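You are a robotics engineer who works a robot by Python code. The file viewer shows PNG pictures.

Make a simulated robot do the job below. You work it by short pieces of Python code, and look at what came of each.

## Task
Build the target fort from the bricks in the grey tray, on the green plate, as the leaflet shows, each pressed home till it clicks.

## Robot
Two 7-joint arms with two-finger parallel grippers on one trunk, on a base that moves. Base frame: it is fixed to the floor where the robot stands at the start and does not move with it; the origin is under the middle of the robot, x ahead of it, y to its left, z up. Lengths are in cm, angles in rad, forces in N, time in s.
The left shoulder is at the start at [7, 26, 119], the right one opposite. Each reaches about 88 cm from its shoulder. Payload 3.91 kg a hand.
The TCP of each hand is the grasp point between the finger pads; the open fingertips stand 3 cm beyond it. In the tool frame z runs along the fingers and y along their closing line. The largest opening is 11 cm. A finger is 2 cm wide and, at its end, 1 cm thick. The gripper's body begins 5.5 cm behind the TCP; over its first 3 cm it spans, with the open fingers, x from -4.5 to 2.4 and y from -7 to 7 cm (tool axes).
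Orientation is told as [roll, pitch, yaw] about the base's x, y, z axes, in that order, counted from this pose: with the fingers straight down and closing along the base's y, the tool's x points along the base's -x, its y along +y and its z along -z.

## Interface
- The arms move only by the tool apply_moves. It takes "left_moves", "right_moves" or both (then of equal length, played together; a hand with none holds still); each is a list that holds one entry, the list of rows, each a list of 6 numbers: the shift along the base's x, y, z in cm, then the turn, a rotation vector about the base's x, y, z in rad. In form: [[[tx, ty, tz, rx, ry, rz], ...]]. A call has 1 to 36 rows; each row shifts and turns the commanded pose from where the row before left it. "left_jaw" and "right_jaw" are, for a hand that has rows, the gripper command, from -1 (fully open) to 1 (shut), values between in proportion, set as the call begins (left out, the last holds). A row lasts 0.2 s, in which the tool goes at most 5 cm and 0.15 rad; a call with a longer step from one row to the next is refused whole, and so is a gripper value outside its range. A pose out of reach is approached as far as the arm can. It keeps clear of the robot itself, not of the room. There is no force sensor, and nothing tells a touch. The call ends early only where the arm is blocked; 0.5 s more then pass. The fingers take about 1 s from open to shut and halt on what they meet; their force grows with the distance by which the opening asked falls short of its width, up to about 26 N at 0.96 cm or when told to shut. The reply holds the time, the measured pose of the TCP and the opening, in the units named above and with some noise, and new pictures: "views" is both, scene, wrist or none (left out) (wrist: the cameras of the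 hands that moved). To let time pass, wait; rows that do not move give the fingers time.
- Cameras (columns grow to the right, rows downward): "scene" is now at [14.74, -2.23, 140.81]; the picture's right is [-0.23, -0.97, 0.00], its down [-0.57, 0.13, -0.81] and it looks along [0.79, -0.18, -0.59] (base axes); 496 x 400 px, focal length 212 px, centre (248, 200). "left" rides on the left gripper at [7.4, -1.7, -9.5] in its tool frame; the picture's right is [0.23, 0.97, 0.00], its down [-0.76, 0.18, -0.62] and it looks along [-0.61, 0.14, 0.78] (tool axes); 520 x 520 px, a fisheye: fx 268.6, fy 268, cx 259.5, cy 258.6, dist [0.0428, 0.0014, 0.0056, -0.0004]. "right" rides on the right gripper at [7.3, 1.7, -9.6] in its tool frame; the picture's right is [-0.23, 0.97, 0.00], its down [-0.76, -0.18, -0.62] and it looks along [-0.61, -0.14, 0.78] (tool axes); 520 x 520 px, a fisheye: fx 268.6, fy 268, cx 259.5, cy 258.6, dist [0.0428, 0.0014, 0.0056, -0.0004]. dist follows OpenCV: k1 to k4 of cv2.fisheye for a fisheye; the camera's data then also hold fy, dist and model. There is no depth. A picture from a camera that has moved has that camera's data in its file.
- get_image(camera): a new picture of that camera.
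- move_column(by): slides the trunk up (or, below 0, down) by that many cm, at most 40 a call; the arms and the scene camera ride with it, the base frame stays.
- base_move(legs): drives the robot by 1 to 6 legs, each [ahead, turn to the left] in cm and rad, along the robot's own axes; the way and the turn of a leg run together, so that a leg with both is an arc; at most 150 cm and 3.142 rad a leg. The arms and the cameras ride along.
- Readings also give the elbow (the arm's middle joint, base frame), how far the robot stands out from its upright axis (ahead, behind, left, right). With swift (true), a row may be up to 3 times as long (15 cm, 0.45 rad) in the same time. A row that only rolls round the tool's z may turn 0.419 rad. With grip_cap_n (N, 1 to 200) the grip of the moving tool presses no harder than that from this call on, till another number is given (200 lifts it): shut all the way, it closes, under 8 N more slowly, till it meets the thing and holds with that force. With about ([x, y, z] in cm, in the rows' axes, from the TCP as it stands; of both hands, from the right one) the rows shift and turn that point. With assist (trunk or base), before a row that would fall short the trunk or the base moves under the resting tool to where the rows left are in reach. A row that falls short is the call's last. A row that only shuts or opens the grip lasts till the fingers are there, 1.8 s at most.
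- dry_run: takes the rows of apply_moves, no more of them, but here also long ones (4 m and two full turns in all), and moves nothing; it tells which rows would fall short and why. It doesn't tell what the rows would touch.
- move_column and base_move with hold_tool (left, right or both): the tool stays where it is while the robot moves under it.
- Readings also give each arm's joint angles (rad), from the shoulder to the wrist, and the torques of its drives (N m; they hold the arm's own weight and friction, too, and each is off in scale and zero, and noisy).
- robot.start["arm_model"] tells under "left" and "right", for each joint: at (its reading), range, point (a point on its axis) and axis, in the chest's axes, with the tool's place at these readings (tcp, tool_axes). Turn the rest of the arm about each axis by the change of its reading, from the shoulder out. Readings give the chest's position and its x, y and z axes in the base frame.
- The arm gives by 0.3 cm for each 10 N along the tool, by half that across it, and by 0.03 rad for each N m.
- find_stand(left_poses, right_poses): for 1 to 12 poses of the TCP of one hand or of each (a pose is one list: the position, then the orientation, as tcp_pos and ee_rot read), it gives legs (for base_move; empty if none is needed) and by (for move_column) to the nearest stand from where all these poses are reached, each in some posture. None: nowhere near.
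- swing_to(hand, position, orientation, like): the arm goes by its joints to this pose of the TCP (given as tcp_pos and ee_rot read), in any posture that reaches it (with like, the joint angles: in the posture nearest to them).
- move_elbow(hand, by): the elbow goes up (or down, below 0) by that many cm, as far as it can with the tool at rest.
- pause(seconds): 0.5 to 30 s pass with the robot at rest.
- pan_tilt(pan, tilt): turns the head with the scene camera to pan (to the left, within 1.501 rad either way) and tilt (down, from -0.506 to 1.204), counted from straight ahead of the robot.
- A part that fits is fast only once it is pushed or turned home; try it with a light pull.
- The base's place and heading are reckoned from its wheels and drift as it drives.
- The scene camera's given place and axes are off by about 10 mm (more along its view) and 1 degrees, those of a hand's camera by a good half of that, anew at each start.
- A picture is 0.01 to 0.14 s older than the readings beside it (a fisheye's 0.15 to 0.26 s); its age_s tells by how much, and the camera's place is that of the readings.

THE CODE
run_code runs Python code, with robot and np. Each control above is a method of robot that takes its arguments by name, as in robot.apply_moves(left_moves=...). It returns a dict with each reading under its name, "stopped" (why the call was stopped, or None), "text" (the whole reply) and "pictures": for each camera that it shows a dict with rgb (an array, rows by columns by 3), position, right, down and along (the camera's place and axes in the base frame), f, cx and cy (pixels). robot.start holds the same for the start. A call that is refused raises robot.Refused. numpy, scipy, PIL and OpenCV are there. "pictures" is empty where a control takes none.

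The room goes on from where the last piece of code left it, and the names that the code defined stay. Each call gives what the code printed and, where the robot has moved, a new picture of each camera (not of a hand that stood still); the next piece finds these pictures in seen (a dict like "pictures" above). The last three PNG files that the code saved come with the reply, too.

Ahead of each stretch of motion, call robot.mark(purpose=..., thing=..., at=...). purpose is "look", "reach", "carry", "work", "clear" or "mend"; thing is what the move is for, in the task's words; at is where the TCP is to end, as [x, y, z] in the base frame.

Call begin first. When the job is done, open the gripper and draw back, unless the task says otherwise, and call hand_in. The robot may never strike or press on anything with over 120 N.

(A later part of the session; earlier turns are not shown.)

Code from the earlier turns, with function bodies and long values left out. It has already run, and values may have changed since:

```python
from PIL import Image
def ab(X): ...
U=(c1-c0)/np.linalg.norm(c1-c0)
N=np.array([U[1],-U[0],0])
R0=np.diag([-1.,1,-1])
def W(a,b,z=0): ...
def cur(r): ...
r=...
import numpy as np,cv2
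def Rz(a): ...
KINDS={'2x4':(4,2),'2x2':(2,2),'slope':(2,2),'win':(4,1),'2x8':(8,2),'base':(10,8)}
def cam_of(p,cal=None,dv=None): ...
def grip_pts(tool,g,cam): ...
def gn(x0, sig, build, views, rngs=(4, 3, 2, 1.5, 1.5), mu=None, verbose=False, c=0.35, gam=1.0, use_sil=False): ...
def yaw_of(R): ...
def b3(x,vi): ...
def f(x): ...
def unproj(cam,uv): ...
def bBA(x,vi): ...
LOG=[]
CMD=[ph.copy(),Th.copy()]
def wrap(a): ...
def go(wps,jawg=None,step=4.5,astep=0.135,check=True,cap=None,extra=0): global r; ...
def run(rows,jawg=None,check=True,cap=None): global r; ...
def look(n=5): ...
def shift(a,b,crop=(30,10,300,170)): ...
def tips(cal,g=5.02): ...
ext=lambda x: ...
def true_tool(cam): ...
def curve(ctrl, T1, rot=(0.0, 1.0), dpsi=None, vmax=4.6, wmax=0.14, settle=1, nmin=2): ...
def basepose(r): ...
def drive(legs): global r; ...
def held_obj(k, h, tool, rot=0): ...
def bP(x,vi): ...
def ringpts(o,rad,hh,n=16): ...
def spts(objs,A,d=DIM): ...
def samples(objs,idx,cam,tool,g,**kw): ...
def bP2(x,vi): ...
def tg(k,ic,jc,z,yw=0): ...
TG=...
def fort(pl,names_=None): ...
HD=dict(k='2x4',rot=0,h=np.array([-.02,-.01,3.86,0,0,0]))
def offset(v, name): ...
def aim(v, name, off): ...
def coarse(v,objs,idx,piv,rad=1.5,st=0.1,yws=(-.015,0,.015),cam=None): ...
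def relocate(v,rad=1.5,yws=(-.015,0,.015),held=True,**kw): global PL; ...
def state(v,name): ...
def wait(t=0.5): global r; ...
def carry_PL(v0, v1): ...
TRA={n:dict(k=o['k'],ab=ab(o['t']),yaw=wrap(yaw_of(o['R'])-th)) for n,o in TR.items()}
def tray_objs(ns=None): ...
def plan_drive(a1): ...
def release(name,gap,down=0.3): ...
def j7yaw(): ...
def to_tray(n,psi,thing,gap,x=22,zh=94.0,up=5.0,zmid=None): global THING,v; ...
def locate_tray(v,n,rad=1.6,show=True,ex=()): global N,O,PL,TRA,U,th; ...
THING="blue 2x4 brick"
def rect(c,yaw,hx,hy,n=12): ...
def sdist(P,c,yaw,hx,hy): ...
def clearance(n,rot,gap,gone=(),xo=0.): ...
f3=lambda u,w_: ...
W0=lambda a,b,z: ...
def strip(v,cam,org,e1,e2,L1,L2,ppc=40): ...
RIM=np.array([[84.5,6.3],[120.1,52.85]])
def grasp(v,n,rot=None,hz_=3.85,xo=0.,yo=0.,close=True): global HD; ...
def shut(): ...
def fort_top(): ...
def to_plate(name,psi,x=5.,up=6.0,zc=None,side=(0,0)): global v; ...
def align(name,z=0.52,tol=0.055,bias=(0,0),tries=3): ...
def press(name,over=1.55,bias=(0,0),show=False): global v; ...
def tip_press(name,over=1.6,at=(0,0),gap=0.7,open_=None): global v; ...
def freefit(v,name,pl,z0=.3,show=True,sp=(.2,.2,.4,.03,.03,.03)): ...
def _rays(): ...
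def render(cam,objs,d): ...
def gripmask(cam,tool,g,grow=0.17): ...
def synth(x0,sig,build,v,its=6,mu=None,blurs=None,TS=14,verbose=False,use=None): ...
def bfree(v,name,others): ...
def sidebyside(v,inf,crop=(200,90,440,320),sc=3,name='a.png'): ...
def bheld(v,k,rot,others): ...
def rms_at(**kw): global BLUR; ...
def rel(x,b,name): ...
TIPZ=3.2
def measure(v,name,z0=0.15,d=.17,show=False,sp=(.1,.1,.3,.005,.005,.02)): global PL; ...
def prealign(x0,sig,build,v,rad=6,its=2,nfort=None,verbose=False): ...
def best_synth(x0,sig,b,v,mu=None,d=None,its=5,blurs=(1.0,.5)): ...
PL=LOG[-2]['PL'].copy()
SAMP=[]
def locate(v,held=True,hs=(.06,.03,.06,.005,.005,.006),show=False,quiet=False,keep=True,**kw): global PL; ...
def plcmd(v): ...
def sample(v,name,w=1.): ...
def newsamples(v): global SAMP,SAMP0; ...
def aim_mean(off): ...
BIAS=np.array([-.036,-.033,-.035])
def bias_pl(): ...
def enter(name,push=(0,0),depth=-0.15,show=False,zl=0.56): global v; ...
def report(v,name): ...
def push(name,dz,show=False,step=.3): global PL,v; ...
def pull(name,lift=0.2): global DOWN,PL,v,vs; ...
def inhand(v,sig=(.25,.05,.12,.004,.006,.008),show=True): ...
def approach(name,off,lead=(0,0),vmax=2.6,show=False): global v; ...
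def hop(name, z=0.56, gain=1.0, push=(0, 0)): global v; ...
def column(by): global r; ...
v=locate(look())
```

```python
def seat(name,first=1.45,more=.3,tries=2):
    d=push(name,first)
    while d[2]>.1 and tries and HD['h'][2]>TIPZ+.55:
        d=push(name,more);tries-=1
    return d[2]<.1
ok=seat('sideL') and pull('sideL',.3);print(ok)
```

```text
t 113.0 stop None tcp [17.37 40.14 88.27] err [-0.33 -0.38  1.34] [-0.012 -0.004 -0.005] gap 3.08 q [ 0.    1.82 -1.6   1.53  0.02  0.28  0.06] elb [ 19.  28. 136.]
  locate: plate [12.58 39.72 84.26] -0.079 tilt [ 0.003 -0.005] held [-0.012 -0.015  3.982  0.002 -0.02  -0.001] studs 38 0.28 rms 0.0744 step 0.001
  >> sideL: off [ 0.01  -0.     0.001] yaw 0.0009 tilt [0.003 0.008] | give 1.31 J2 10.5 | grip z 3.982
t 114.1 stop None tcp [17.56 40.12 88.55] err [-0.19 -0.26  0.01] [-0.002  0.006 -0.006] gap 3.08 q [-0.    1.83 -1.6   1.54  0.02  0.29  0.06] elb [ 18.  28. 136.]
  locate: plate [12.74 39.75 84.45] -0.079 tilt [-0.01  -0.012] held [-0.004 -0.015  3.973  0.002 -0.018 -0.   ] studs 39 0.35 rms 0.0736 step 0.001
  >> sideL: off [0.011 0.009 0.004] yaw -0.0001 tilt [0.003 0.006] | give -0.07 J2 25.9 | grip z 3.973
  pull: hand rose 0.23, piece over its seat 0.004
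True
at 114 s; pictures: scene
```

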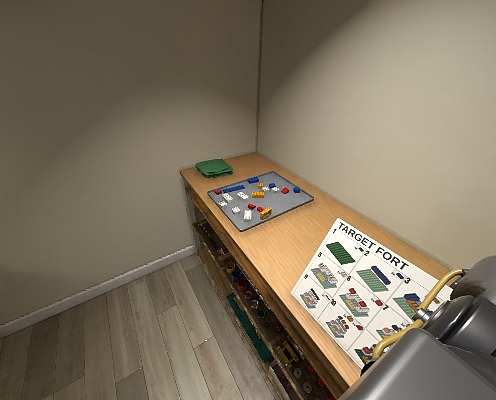

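```python
release('sideL',4.6,down=DOWN)
v=to_tray('O',TRA['O']['yaw']+np.pi,"orange 2x4 brick",4.6,x=22)
```

```text
t 114.7 stop None tcp [17.48 40.11 88.42] err [-0.26 -0.29  0.23] [-0.009 -0.001 -0.007] gap 3.08 q [-0.    1.83 -1.6   1.54  0.02  0.28  0.06] elb [ 19.  28. 136.]
t 115.3 stop None tcp [17.6  40.09 88.22] err [-0.17 -0.21  0.03] [-0.002  0.008 -0.007] gap 4.54 q [-0.    1.82 -1.59  1.54  0.02  0.29  0.06] elb [ 19.  28. 136.]
t 117.2 stop None tcp [33.21 28.74 94.2 ] err [-0.23 -0.45  0.2 ] [-0.001  0.004 -0.002] gap 4.54 q [-0.    1.93 -0.96  1.97 -0.56  0.03  0.76] elb [ 20.  28. 140.]
drive t 121.1 None base [ 80.76  -34.881   0.004] tcp [102.81  28.45  94.07] err [ 0.08 -0.22  0.07] [-0.002  0.002 -0.004]
t 121.6 tcp [102.84  28.46  94.06] err [ 0.11 -0.21  0.06]
tray: coarse 0.72/0.46 shift [ 0.054  0.212 -0.078 -0.002] tilt [-0.006  -0.0045] own [ 0.001  0.04  -0.002] max other [0.041 0.04  0.01 ] n 1778 med 0.23 inl 0.84 base [ 80.458 -34.702   0.004]
at 122 s; pictures: scene, right, left, o.png
```

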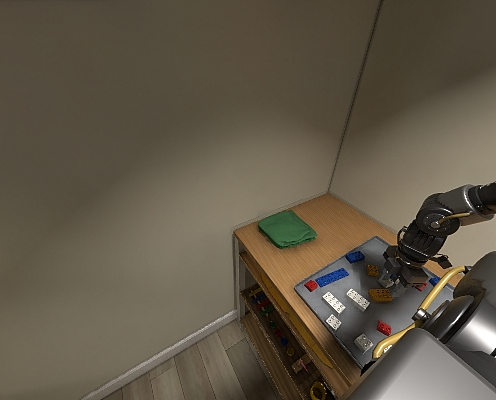

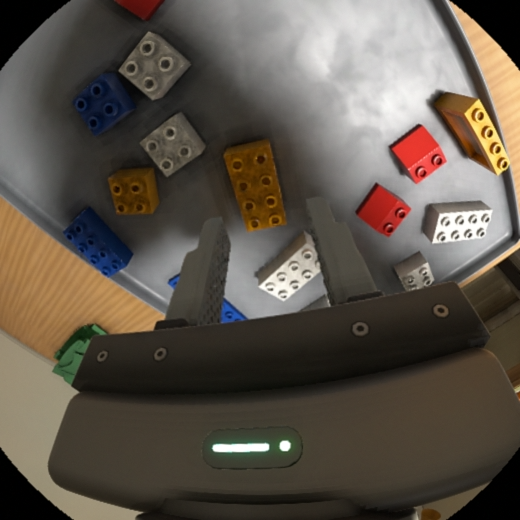

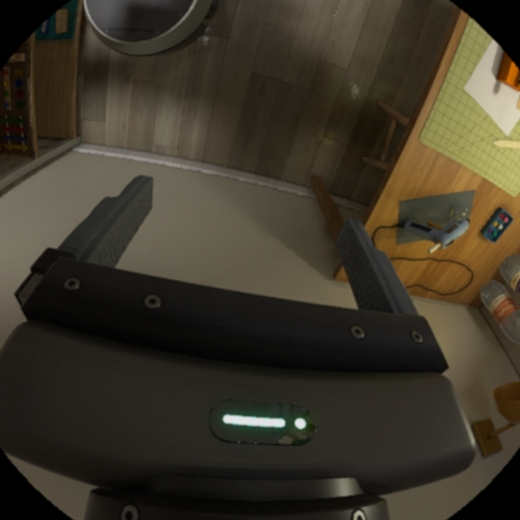

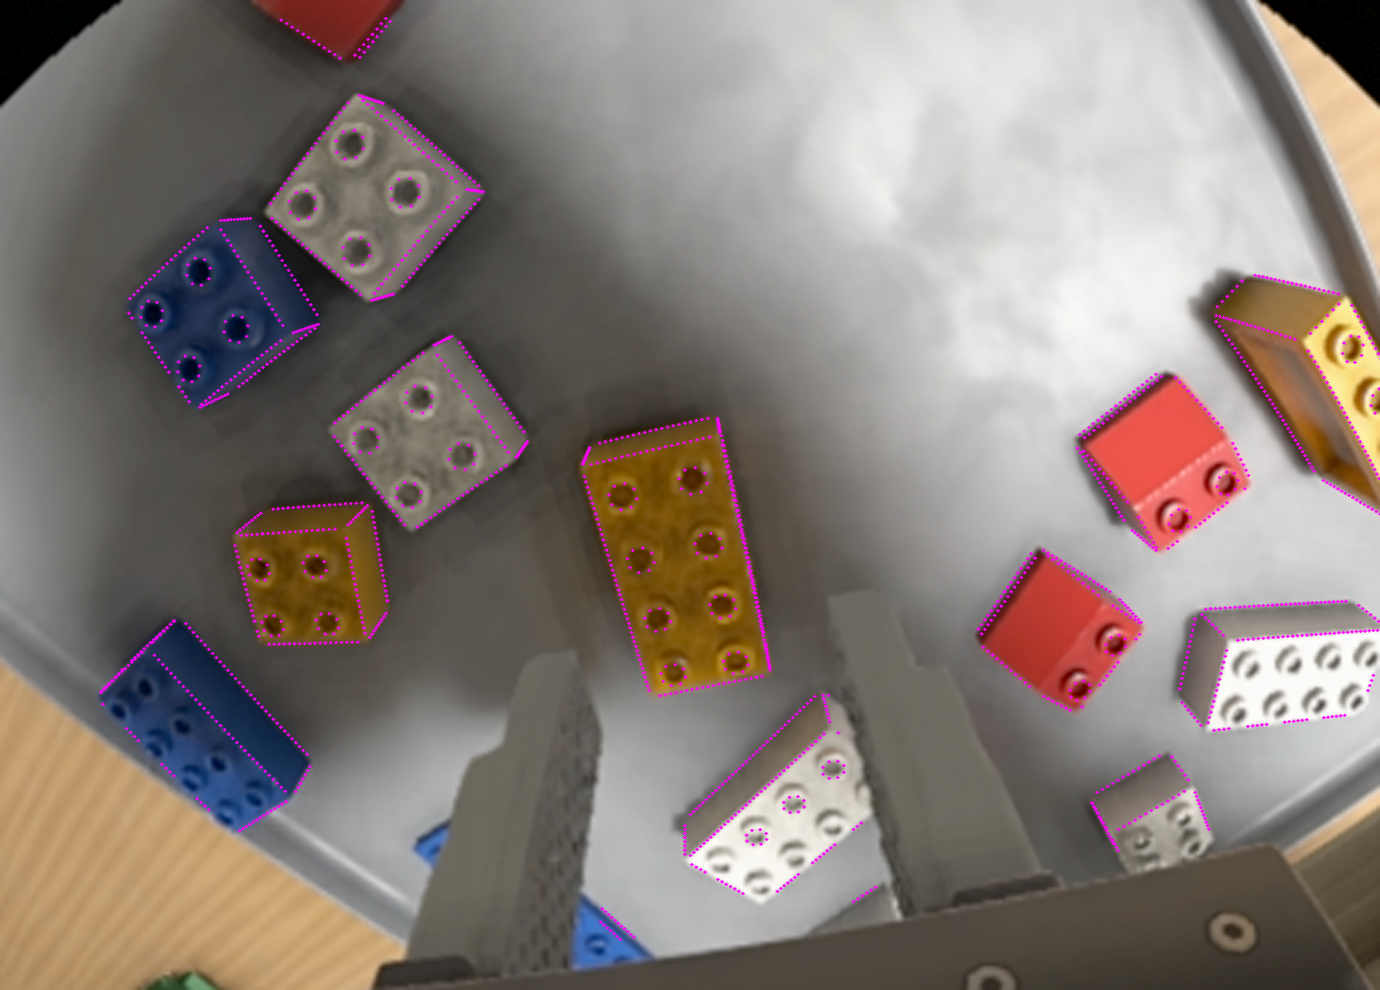

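```python
def hop(name,z=.56,away=(0,0)):
    global v,SAMP
    d,dy,_=offset(v,name);d=d-bias_pl();touch=d[2]<.45
    p,T=aim_mean(bias_pl()+np.r_[away,z]);dl=p-CMD[0];dyaw=float(wrap(yaw_of(T)-yaw_of(CMD[1])))
    rows=[[0,0,float(dl[2]),0,0,0],[float(dl[0]),float(dl[1]),0,0,0,dyaw]] if touch else [[float(q) for q in dl]+[0,0,dyaw]]
    run(rows+[[0.]*6]*2,check=False)
    SAMP=[(w*.65,a,b_) for w,a,b_ in SAMP]
    v=locate(look());sample(v,name);return report(v,name)
def fine(name,d,nb=(0,0),tol=.068,n=4):
    dy=offset(v,name)[1];half=KINDS[TG[name]['k']][0]*.8-.8
    good=lambda d,dy:np.abs(d[:2]).max()+.5*abs(dy)*half<tol and np.hypot(*d[:2])<tol*1.2
    while not good(d,dy) and n:
        d=hop(name,away=-.015*np.array(nb));dy=offset(v,name)[1];n-=1
    return d,good(d,dy)
def drop(name,d):
    global v
    robot.mark(purpose="work",thing=THING,at=[float(x) for x in CMD[0]-[0,0,d[2]]])
    column(-(d[2]+.03));v=locate(look());d=report(v,name);return d,(d[2]<.345 and np.abs(d[:2]).max()<.07)
def place(name,nb=(0,0),first=1.45,lift=.3):
    nb=np.array(nb,float)
    d=approach(name,np.r_[-.25*nb,.75 if nb.any() else .65],lead=-.3*nb)
    assert np.abs(d[:2]).max()<.6 and .45<d[2]<1.1,d
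    d,ok=fine(name,d,nb)
    if not ok: print('not aligned');return False
    d,ok=drop(name,d)
    if not ok: print('not entered');return False
    return seat(name,first) and pull(name,lift)
v=grasp(v,'O',0,hz_=4.0)
v=to_plate('gate',0.,side=(.5,0))
```

```text
grasp shift [ 0.58  0.2  -5.92] turn -0.005 rot 2
t 123.4 stop None tcp [103.45  28.7   88.05] err [ 0.22 -0.04 -0.03] [-0.002  0.002  0.001] gap 4.54 q [-0.05  1.76 -0.9   1.85 -0.61 -0.04  0.7 ] elb [ 90.  29. 134.]
t 124.2 stop None tcp [103.48  28.73  88.03] err [ 0.26 -0.04 -0.05] [-0.003  0.002 -0.006] gap 3.06 q [-0.05  1.76 -0.9   1.84 -0.61 -0.04  0.71] elb [ 90.  29. 134.]
in hand: edges [-0.013 -0.015  3.979 -0.    -0.003  0.   ] n 196 med 0.15 inl 0.84 | render [-0.003 -0.003  3.981 -0.003 -0.011 -0.004] rms 0.057 gap 3.06
t 126.7 stop None tcp [85.84 36.64 94.39] err [ 0.23 -0.18 -0.02] [0.003 0.007 0.001] gap 3.06 q [ 0.26  2.03 -1.72  1.79 -0.12  0.23  1.55] elb [ 84.  27. 143.]
drive t 130.8 None base [  7.724 -34.192   0.001] tcp [12.77 36.75 94.41] err [-0.12  0.09 -0.  ] [ 0.003  0.007 -0.004]
t 131.3 tcp [12.73 36.76 94.41] err [-0.15  0.06 -0.  ]
coarse [0.3 0.4] 0 score 0.81 next 0.58
  locate: plate [13.21 39.58 84.46] -0.078 tilt [-0.002  0.001] held [-0.018 -0.004  3.983 -0.002 -0.015 -0.001] studs 28 0.29 rms 0.0585 step 0.001
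  offset [0.678 0.343 6.043] yaw -0.0013 tilt [0.0114 0.0045] | cmd-true z -0.08 torq [-0.58, 23.21, 1.18, -2.26, -0.24, -0.12, 0.03]
at 131 s; pictures: scene, right, left, h.png, o.png
```

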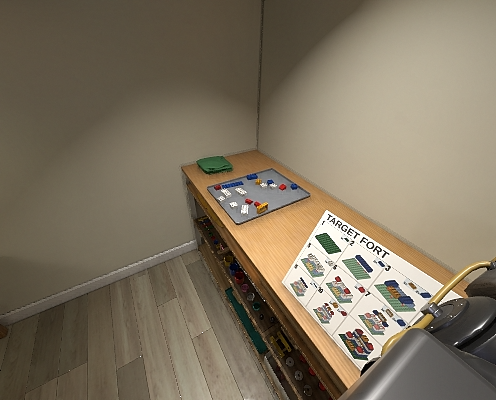

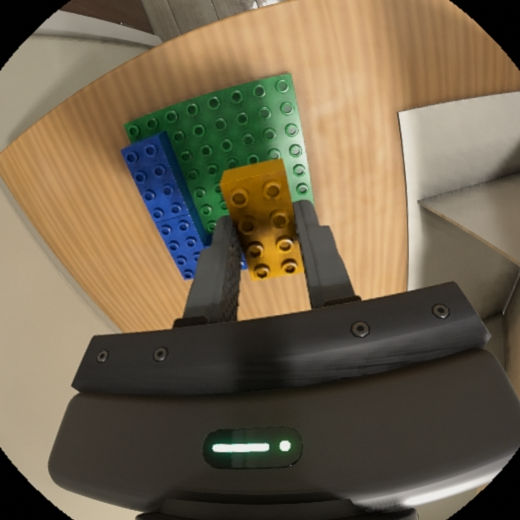

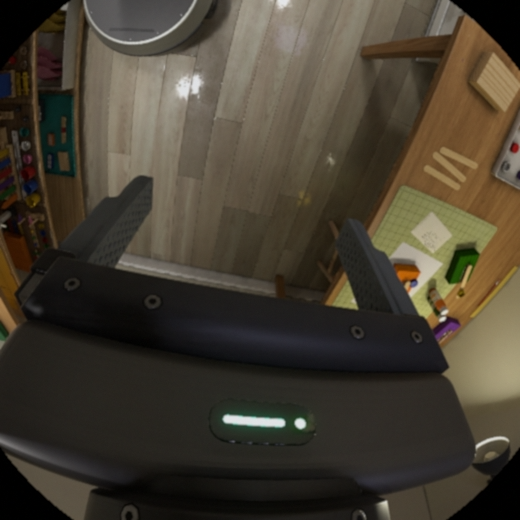

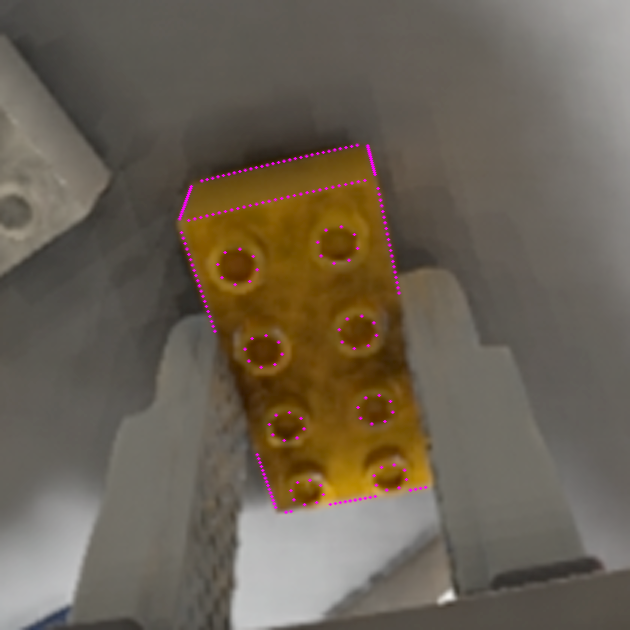

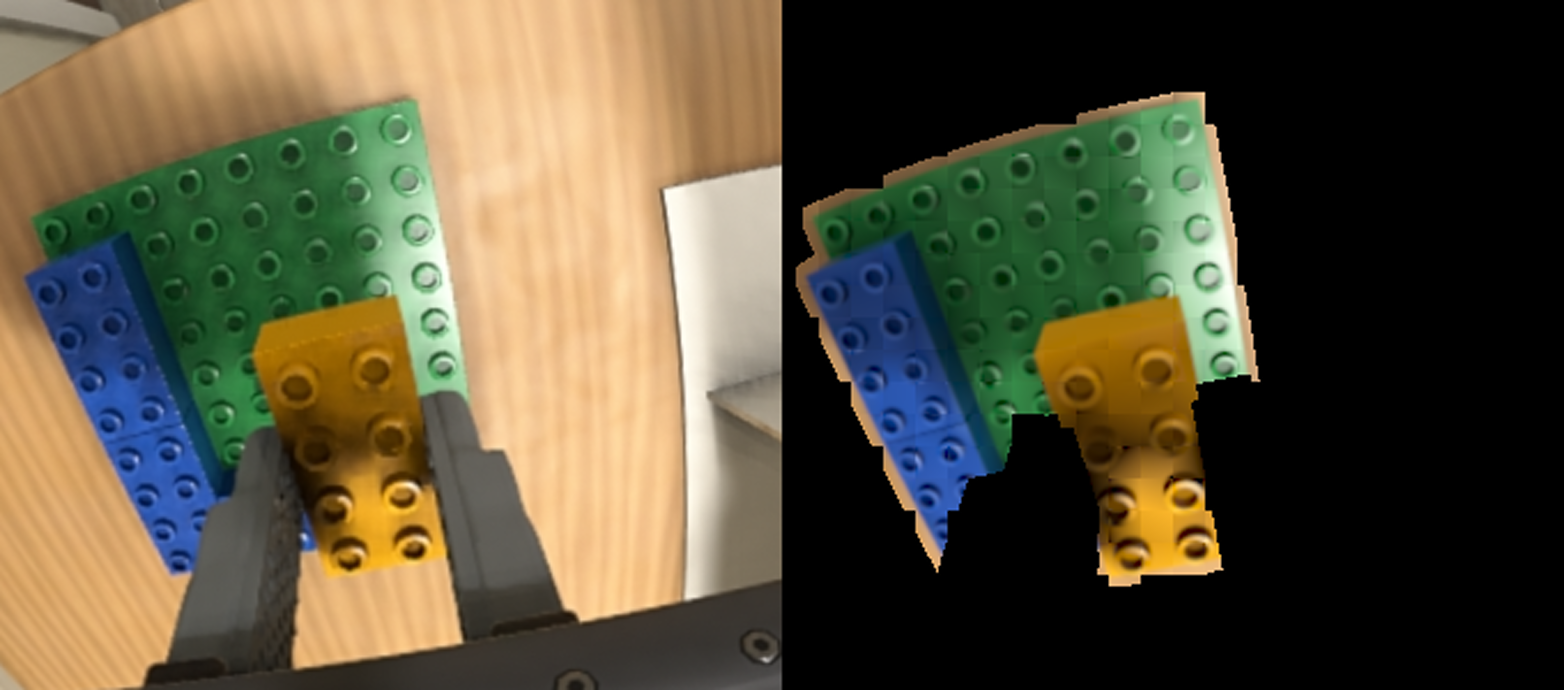

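```python
ok=place('gate',nb=(-1,0));print(ok)
```

```text
samples [([-0.678, -0.343, -6.043], 0.0013)]
t 132.8 stop None tcp [13.26 36.45 89.17] err [-0.13  0.11  0.09] [ 0.004  0.006 -0.005] gap 3.06 q [ 0.27  1.89 -1.76  1.72 -0.09  0.17  1.58] elb [ 12.  28. 138.]
  locate: plate [13.   39.5  84.44] -0.079 tilt [-0.001  0.003] held [-0.026 -0.003  4.006 -0.006 -0.014 -0.002] studs 31 0.25 rms 0.0625 step 0.001
  samples [([-0.678, -0.343, -6.043], 0.0013), ([-0.57, -0.339, -6.035], 0.0013)]
  >> gate: off [ 0.142 -0.004  0.742] yaw -0.0000 tilt [0.008 0.012] | give 0.08 J2 23.6 | grip z 4.006
t 134.0 stop None tcp [13.39 36.35 88.9 ] err [-0.23  0.19  0.  ] [ 0.004  0.006 -0.005] gap 3.06 q [ 0.28  1.89 -1.76  1.71 -0.1   0.17  1.58] elb [ 12.  28. 138.]
  locate: plate [13.07 39.48 84.39] -0.08 tilt [-0.001  0.003] held [-0.027 -0.002  4.008 -0.007 -0.014 -0.002] studs 33 0.22 rms 0.0621 step 0.002
  samples [([-0.678, -0.343, -6.043], 0.0013), ([-0.57, -0.339, -6.035], 0.0013), ([-0.552, -0.342, -6.023], 0.0009)]
  >> gate: off [-0.039  0.002  0.545] yaw 0.0004 tilt [0.008 0.013] | give 0.00 J2 24.3 | grip z 4.008
column t 134.8 None chest 129.54 -> 128.95 [-79.9, 14.1] tcp [13.32 36.39 88.64] err [-0.26  0.11  0.32]
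  locate: plate [13.17 39.59 84.41] -0.08 tilt [-0.002  0.001] held [-0.032 -0.006  4.007 -0.005 -0.019 -0.002] studs 36 0.23 rms 0.0637 step 0.000
  >> gate: off [-0.039 -0.039  0.264] yaw 0.0013 tilt [0.014 0.007] | give 0.32 J2 20.8 | grip z 4.007
t 136.4 stop None tcp [13.3  36.47 88.09] err [-0.23  0.04  1.22] [-0.002 -0.001 -0.007] gap 3.05 q [ 0.28  1.87 -1.77  1.7  -0.09  0.16  1.58] elb [ 12.  29. 137.]
  locate: plate [13.12 39.52 84.39] -0.08 tilt [-0.003  0.001] held [-0.003 -0.001  3.907 -0.008 -0.009 -0.003] studs 34 0.18 rms 0.0618 step 0.000
  >> gate: off [-0.016 -0.031 -0.024] yaw 0.0018 tilt [0.006 0.003] | give 1.29 J2 10.8 | grip z 3.907
t 137.8 stop None tcp [13.32 36.59 88.49] err [-0.14 -0.05  0.03] [ 0.004  0.009 -0.007] gap 3.05 q [ 0.27  1.89 -1.76  1.71 -0.1   0.17  1.58] elb [ 12.  28. 137.]
  locate: plate [13.12 39.56 84.59] -0.081 tilt [-0.008 -0.004] held [-0.006 -0.004  3.861 -0.006 -0.008 -0.002] studs 34 0.22 rms 0.0605 step 0.001
  >> gate: off [-0.016 -0.032 -0.022] yaw 0.0012 tilt [0.005 0.004] | give -0.02 J2 23.9 | grip z 3.861
  pull: hand rose 0.28, piece over its seat -0.022
True
at 138 s; pictures: scene, right, left
```

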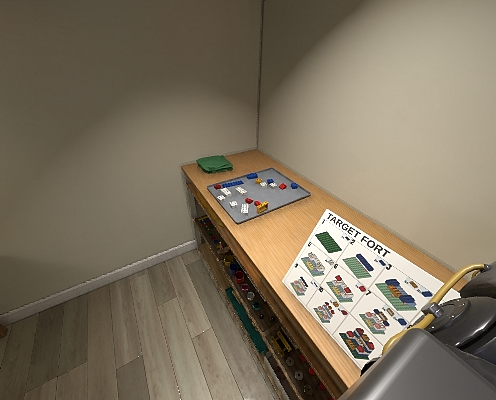

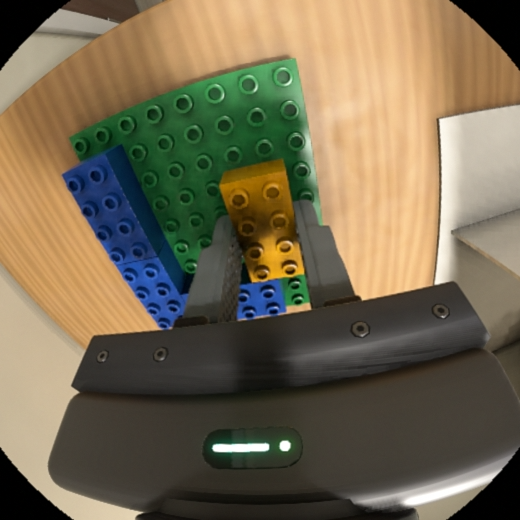

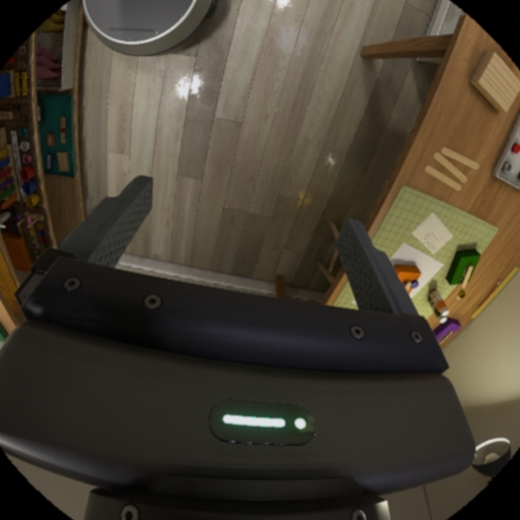

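```python
release('gate',4.0,down=DOWN)
v=to_tray('B4',TRA['B4']['yaw']+np.pi,"blue 2x4 brick",4.0,x=23,zh=93.)
cam=v['cam']
Image.fromarray(strip(v,cam,W(112,28,85.65),N,U,16,11,60)).save('a.png')
print(TRA['B4'],TRA['o'])
```

```text
t 138.4 stop None tcp [13.28 36.39 88.21] err [-0.29  0.09  0.1 ] [ 0.002  0.001 -0.005] gap 3.05 q [ 0.27  1.88 -1.77  1.71 -0.09  0.16  1.58] elb [ 12.  29. 137.]
t 138.9 stop None tcp [13.41 36.47 88.14] err [-0.14  0.1   0.03] [-0.002  0.008 -0.006] gap 4.03 q [ 0.27  1.88 -1.76  1.71 -0.1   0.17  1.58] elb [ 12.  28. 137.]
t 141.8 stop None tcp [30.55 35.56 93.03] err [-0.24  0.04  0.03] [-0.007  0.002 -0.003] gap 4.03 q [-0.09  1.89 -0.91  1.7  -0.56  0.2   0.34] elb [ 18.  28. 138.]
drive t 146.9 None base [ 95.053 -35.114  -0.001] tcp [117.21  35.18  92.98] err [-0.39 -0.67 -0.02] [-0.006  0.001 -0.007]
t 147.4 tcp [117.17  35.19  92.99] err [-0.42 -0.7  -0.01]
tray: coarse 0.82/0.54 shift [-0.314  0.665 -0.027 -0.005] tilt [-0.0048 -0.0036] own [ 0.057  0.066 -0.012] max other [0.057 0.066 0.012] n 1036 med 0.19 inl 0.87 base [ 94.536 -34.274   0.004]
{'k': '2x4', 'ab': array([117.7138,  35.458 ,  84.1233]), 'yaw': np.float64(-1.8220643630362683)} {'k': '2x2', 'ab': array([110.378 ,  35.4268,  84.1233]), 'yaw': np.float64(-2.353667109248721)}
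at 147 s; pictures: scene, right, left, o.png, a.png
```

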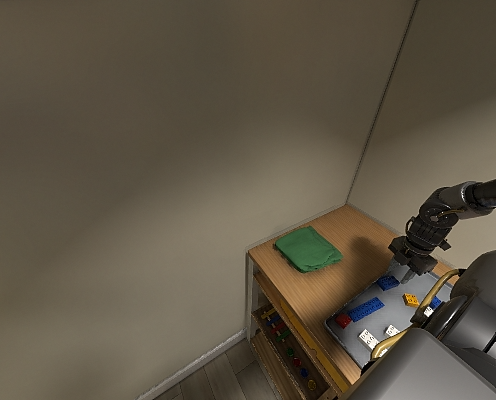

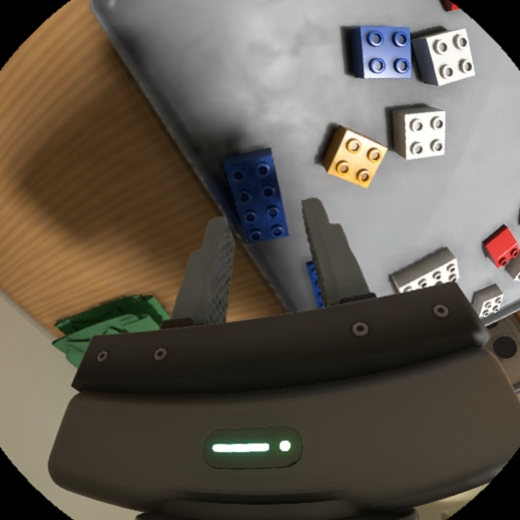

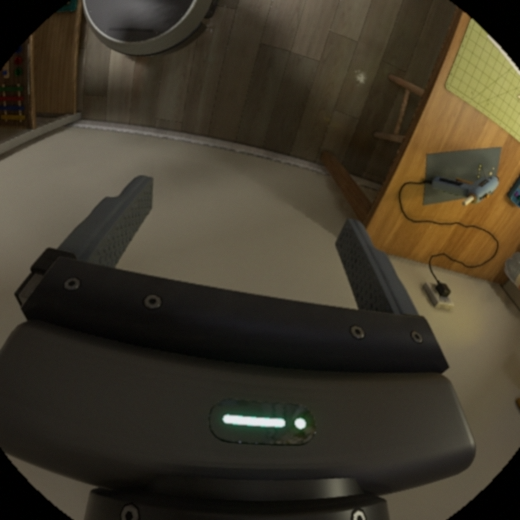

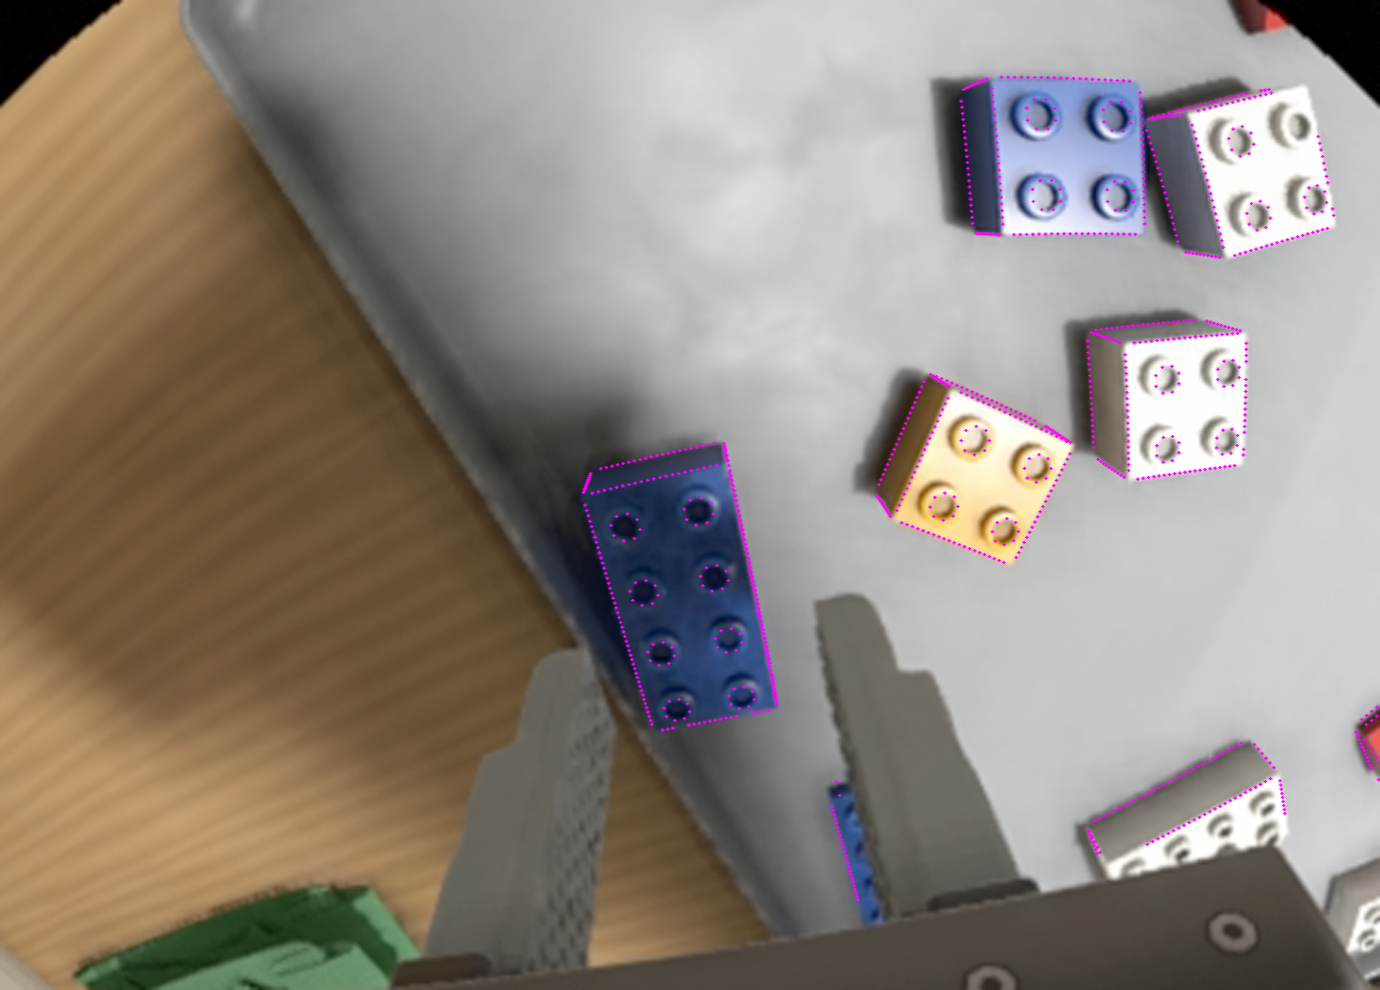

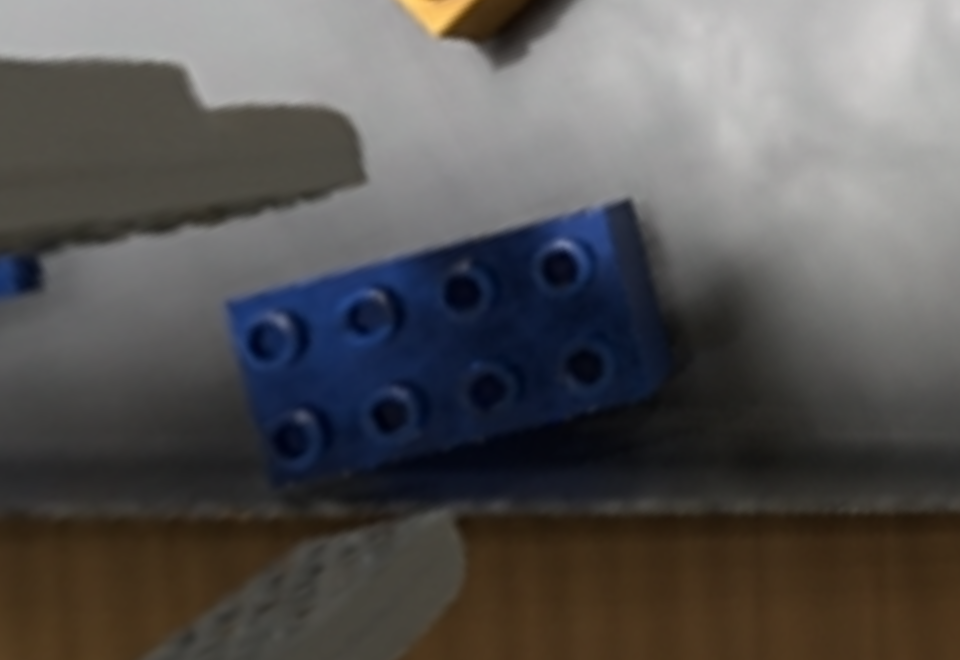

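```python
o=v['obj'];tool=v['tool'];d_=wrap(yaw_of(o['R'])-yaw_of(tool[1]@R0.T));dy=d_-np.round(d_/(np.pi/2))*np.pi/2;T=Rz(dy)@v['cmd'][1]
p=v['cmd'][0]+o['t']+[0,0,1.68+TIPZ]-tool[0];inw=T[:,1];print(inw@U,dy)
rows=curve([p+[0,0,2],p+[0,0,1.2],p],T,rot=(0,.5),vmax=1.8,settle=0)
sh=inw*(0.42+0.9)
run(rows+[[float(sh[0]/3),float(sh[1]/3),0,0,0,0]]*3+[[0.]*6]*2)
TRA['B4']['ab']=TRA['B4']['ab']+np.r_[inw@U,inw@N,0]*.9
v=locate_tray(look(),'B4',rad=.3)
print(TRA['B4'],clearance('B4',0,4.0))
```

```text
-0.9703782055373733 -0.007930645691033078
t 149.2 stop None tcp [116.39  35.27  88.93] err [-0.43 -0.73 -0.06] [-0.007 -0.003 -0.009] gap 4.03 q [-0.12  1.8  -0.9   1.67 -0.55  0.13  0.33] elb [104.  29. 135.]
tray: coarse 0.78/0.43 shift [-0.073  0.076 -0.051  0.002] tilt [-0.0037 -0.003 ] own [ 0.09   0.01  -0.007] max other [0.09  0.024 0.007] n 941 med 0.20 inl 0.85 base [ 94.682 -34.211   0.002]
{'k': '2x4', 'ab': array([116.9197,  35.2843,  84.0987]), 'yaw': np.float64(-1.8288427621404038)} (0.02, 'rim')
at 149 s; pictures: scene, right, o.png
```

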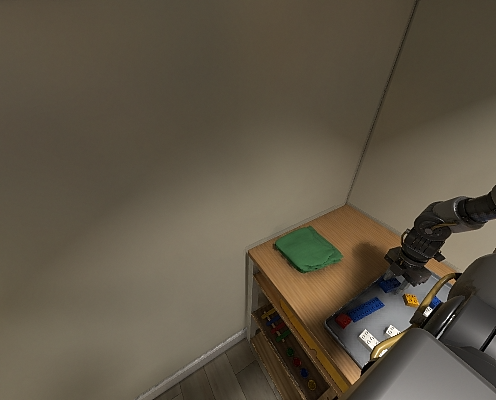

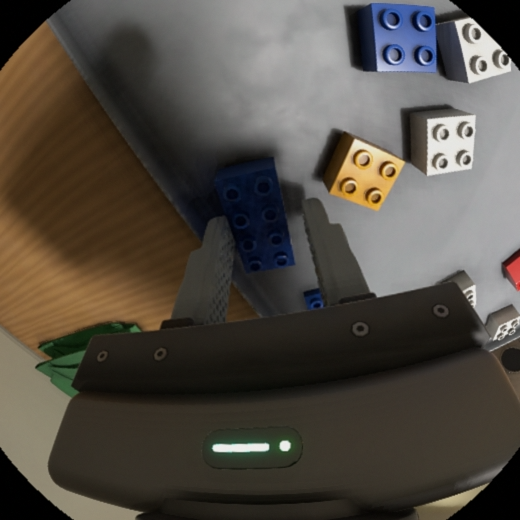

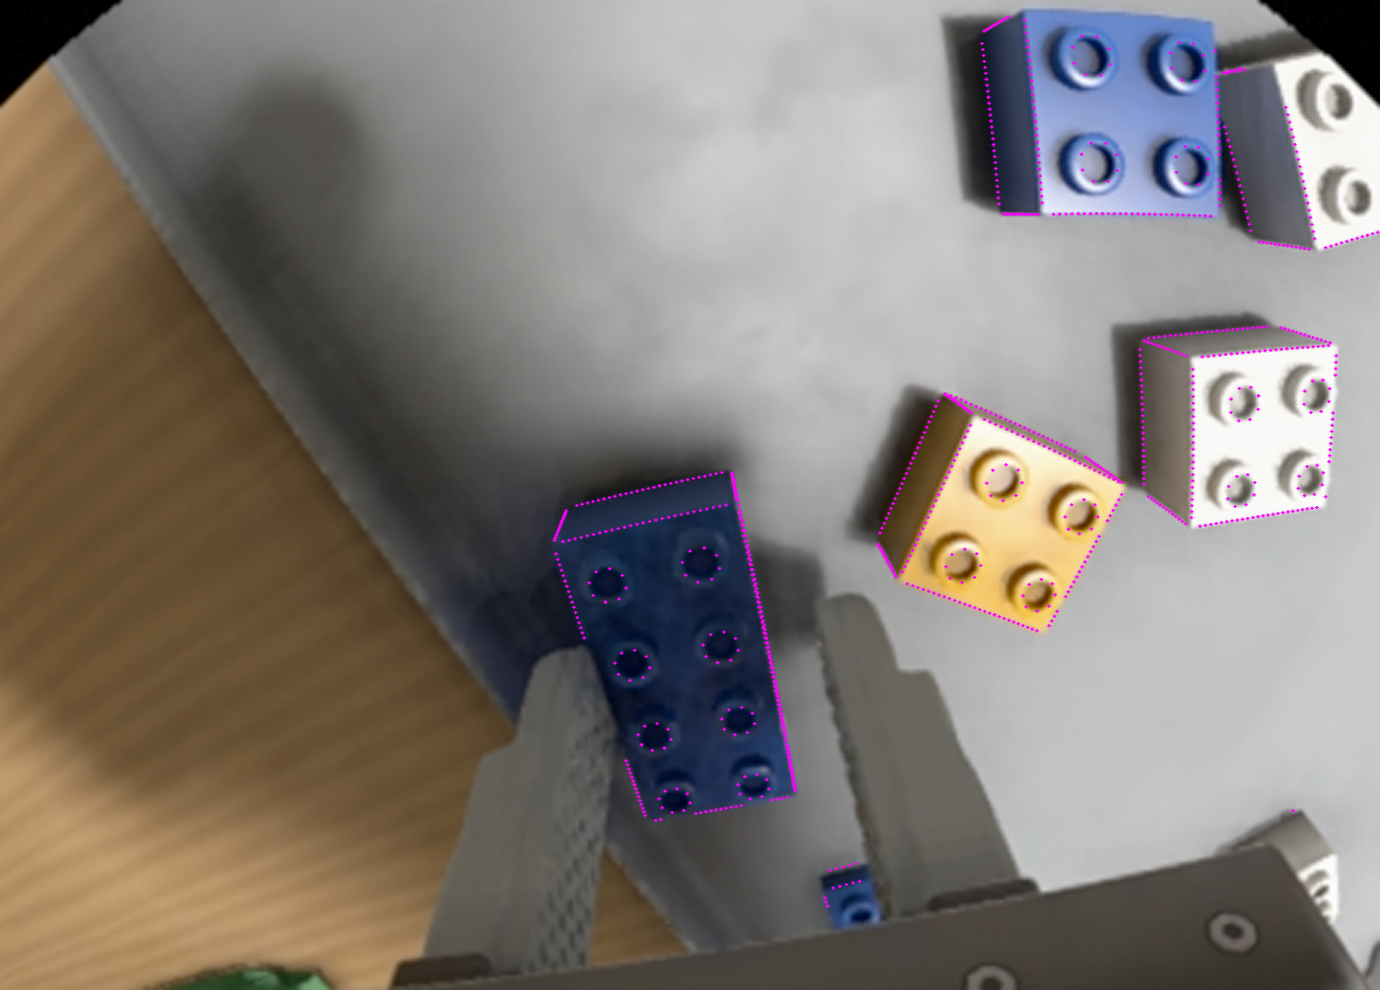

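```python
RIM[1,0]=120.3
o=v['obj'];tool=v['tool'];rl=tool[1].T@(o['t']-tool[0]);print(rl)
dz=-(rl[2]-4.0);lat=-inw*.1
run([[float(lat[0]),float(lat[1]),float(dz/2),0,0,0],[0,0,float(dz/2),0,0,0]],check=False)
h=np.array([rl[0],0,4.0,0,0,0.]);HD=dict(k='2x4',rot=2,h=h,h0=h.copy(),name='B4')
v=shut()
v=to_plate('sideR',np.pi/2,side=(.4,-.4))
```

```text
[-0.1216 -0.4709  4.8847]
t 150.0 stop None tcp [116.48  35.36  88.13] err [-0.47 -0.72  0.03] [-0.007 -0.001 -0.009] gap 4.03 q [-0.12  1.78 -0.88  1.66 -0.56  0.13  0.32] elb [104.  29. 134.]
t 150.7 stop None tcp [116.47  35.37  88.14] err [-0.47 -0.73  0.04] [-0.007  0.002 -0.009] gap 3.05 q [-0.12  1.78 -0.88  1.65 -0.56  0.13  0.32] elb [104.  29. 134.]
in hand: edges [-0.028  0.001  3.999 -0.    -0.001 -0.002] n 184 med 0.22 inl 0.76 | render [-0.04  -0.009  4.02   0.001 -0.013 -0.   ] rms 0.042 gap 3.05
t 152.4 stop None tcp [99.51 39.17 94.36] err [-0.4  -0.66 -0.09] [-0.008 -0.006 -0.008] gap 3.05 q [ 0.06  2.01 -1.66  1.73  0.02  0.27  0.05] elb [100.  27. 142.]
drive t 157.1 None base [  2.62  -34.415  -0.014] tcp [ 6.46 39.34 94.44] err [-0.08 -0.8  -0.01] [-0.007 -0.006 -0.005]
t 157.6 tcp [ 6.77 39.41 94.47] err [ 0.21 -0.68  0.02]
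coarse [ 0.6 -1.2] 0 score 0.80 next 0.58
  locate: plate [12.98 40.84 84.38] -0.079 tilt [-0.001 -0.003] held [-0.03  -0.007  4.009 -0.    -0.012  0.002] studs 39 0.29 rms 0.0696 step 0.001
  offset [ 1.568 -1.073  6.006] yaw -0.0168 tilt [0.0029 0.0011] | cmd-true z 0.06 torq [0.49, 24.8, -0.06, -2.69, 0.02, -0.12, 0.03]
at 158 s; pictures: scene, right, left, h.png, o.png
```

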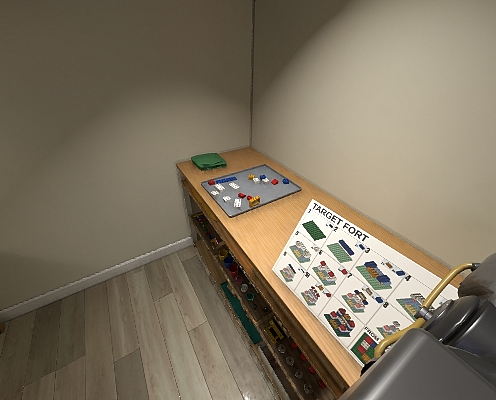

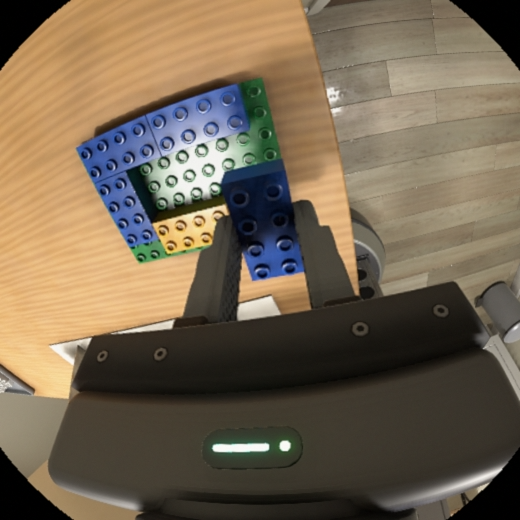

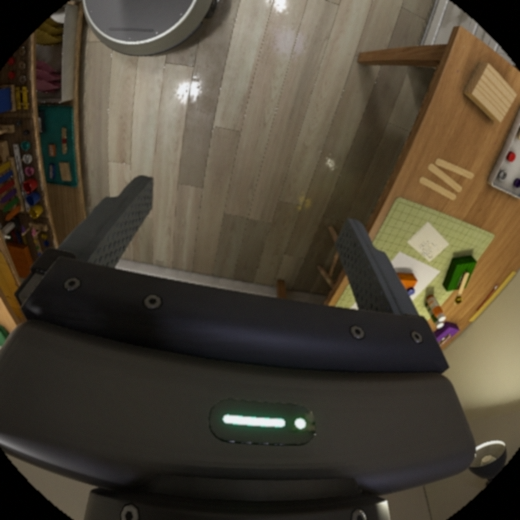

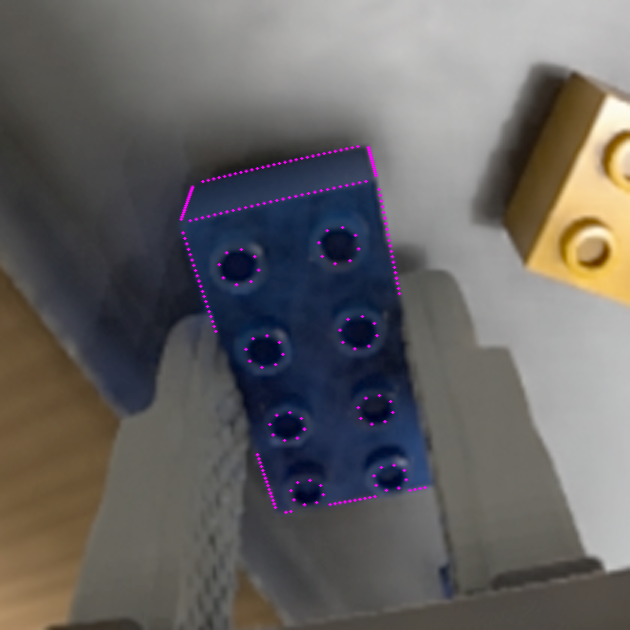

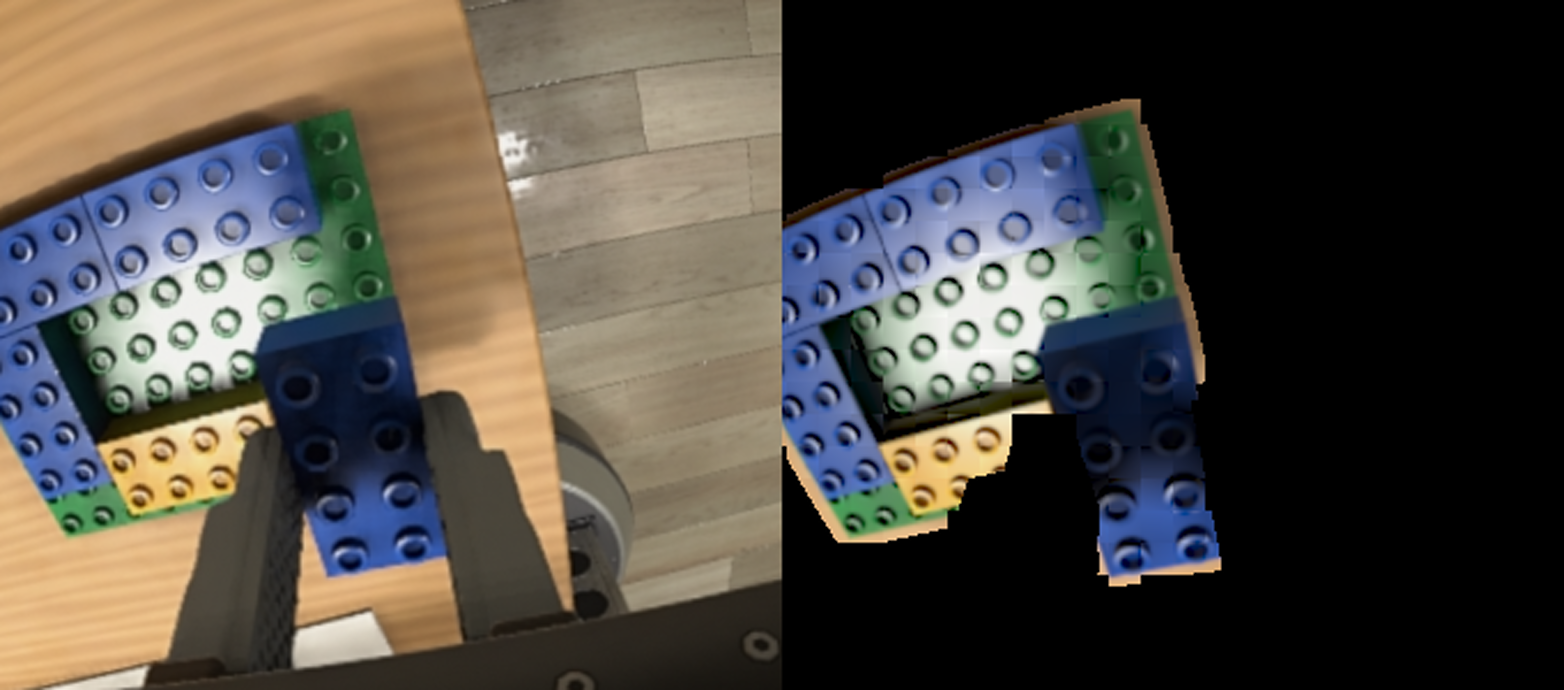

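```python
for q in LOG:
    if 'xs' in q and 'tool' in q and q['r']['t']>100 and abs(q['tool'][0][2]-q['cmd'][0][2])<.15:
        print(q['r']['t'],(q['tool'][1].T@[0,0,-1])[:2].round(4),(q['read'][1].T@[0,0,-1])[:2].round(4))
def place(name,nb=(0,0),first=1.45,lift=.3,lead=.3,off=.25):
    nb=np.array(nb,float)
    d=approach(name,np.r_[-off*nb,.75 if nb.any() else .65],lead=-lead*nb)
    assert np.abs(d[:2]).max()<.6 and .45<d[2]<1.1,d
    d,ok=fine(name,d,nb)
    if not ok: print('not aligned');return False
    d,ok=drop(name,d)
    if not ok: print('not entered');return False
    return seat(name,first) and pull(name,lift)
ok=place('sideR',nb=(-1,.85),lead=.08,off=.25);print(ok)
```

```text
105.4 [-0.0002  0.0003] [-0.001 -0.007]
107.5 [-0.0005  0.0004] [ 0.001 -0.004]
109.9 [-0.001   0.0001] [ 0.001 -0.005]
110.6 [-0.0003 -0.    ] [ 0.003 -0.005]
114.1 [-0.0124  0.0013] [ 0.001 -0.006]
131.3 [-0.0039 -0.0027] [-0.005 -0.006]
132.8 [-0.0061 -0.006 ] [-0.003 -0.006]
134.0 [-0.0058 -0.0059] [-0.003 -0.006]
137.8 [-0.0026  0.0021] [-0.006 -0.008]
157.6 [-0.0103  0.0032] [-0.009  0.002]
  samples [([-1.568, 1.073, -6.006], 0.0168)]
t 158.9 stop None tcp [ 7.99 40.35 89.09] err [ 0.17 -0.73 -0.07] [-0.006 -0.004 -0.007] gap 3.05 q [ 0.06  1.87 -1.62  1.61 -0.01  0.25  0.05] elb [  8.  29. 137.]
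  locate: plate [13.02 40.7  84.41] -0.077 tilt [ 0.001 -0.001] held [-0.046 -0.015  4.028  0.001 -0.015 -0.   ] studs 28 0.18 rms 0.0748 step 0.001
  samples [([-1.568, 1.073, -6.006], 0.0168), ([-1.569, 1.079, -5.954], 0.0175)]
  >> sideR: off [ 0.253 -0.215  0.698] yaw -0.0006 tilt [0.004 0.007] | give -0.07 J2 25.9 | grip z 4.028
t 159.6 stop None tcp [ 8.2  40.52 88.98] err [ 0.13 -0.69 -0.02] [-0.006 -0.004 -0.008] gap 3.05 q [ 0.06  1.87 -1.61  1.6  -0.02  0.26  0.05] elb [  8.  29. 137.]
  locate: plate [13.04 40.76 84.41] -0.078 tilt [-0.002 -0.002] held [-0.047 -0.021  4.029  0.003 -0.015  0.   ] studs 27 0.24 rms 0.0708 step 0.001
  samples [([-1.568, 1.073, -6.006], 0.0168), ([-1.569, 1.079, -5.954], 0.0175), ([-1.598, 1.089, -6.004], 0.0186)]
  >> sideR: off [ 0.044 -0.026  0.592] yaw -0.0013 tilt [0.007 0.008] | give -0.02 J2 25.5 | grip z 4.029
column t 160.3 None chest 129.0 -> 128.38 [-79.4, 14.6] tcp [ 8.22 40.43 88.64] err [ 0.09 -0.61  0.26]
  locate: plate [13.07 40.73 84.47] -0.079 tilt [-0.001 -0.003] held [-0.043 -0.021  4.021  0.003 -0.015  0.001] studs 27 0.18 rms 0.0745 step 0.000
  >> sideR: off [ 0.028 -0.001  0.276] yaw 0.0004 tilt [0.006 0.007] | give 0.30 J2 22.4 | grip z 4.021
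t 161.7 stop None tcp [ 8.28 40.48 88.39] err [ 0.17 -0.61  1.46] [-0.012 -0.009 -0.009] gap 3.05 q [ 0.06  1.86 -1.61  1.58 -0.02  0.26  0.05] elb [  8.  29. 136.]
  locate: plate [13.09 40.83 84.28] -0.081 tilt [-0.    -0.002] held [-0.001 -0.019  3.938  0.002 -0.017  0.001] studs 29 0.24 rms 0.0744 step 0.003
  >> sideR: off [0.026 0.054 0.047] yaw 0.0003 tilt [ 0.007 -0.   ] | give 1.38 J2 11.7 | grip z 3.938
t 162.9 stop None tcp [ 8.06 40.49 88.57] err [ 0.   -0.75 -0.04] [-0.006 -0.002 -0.008] gap 3.05 q [ 0.05  1.87 -1.61  1.6  -0.02  0.26  0.05] elb [  8.  29. 137.]
  locate: plate [13.01 40.67 84.63] -0.08 tilt [-0.008 -0.01 ] held [-0.006 -0.021  3.943  0.003 -0.017  0.001] studs 29 0.21 rms 0.0743 step 0.001
  >> sideR: off [0.022 0.049 0.041] yaw 0.0002 tilt [0.008 0.   ] | give -0.04 J2 25.4 | grip z 3.943
  pull: hand rose 0.26, piece over its seat 0.041
True
at 163 s; pictures: scene, right, left
```

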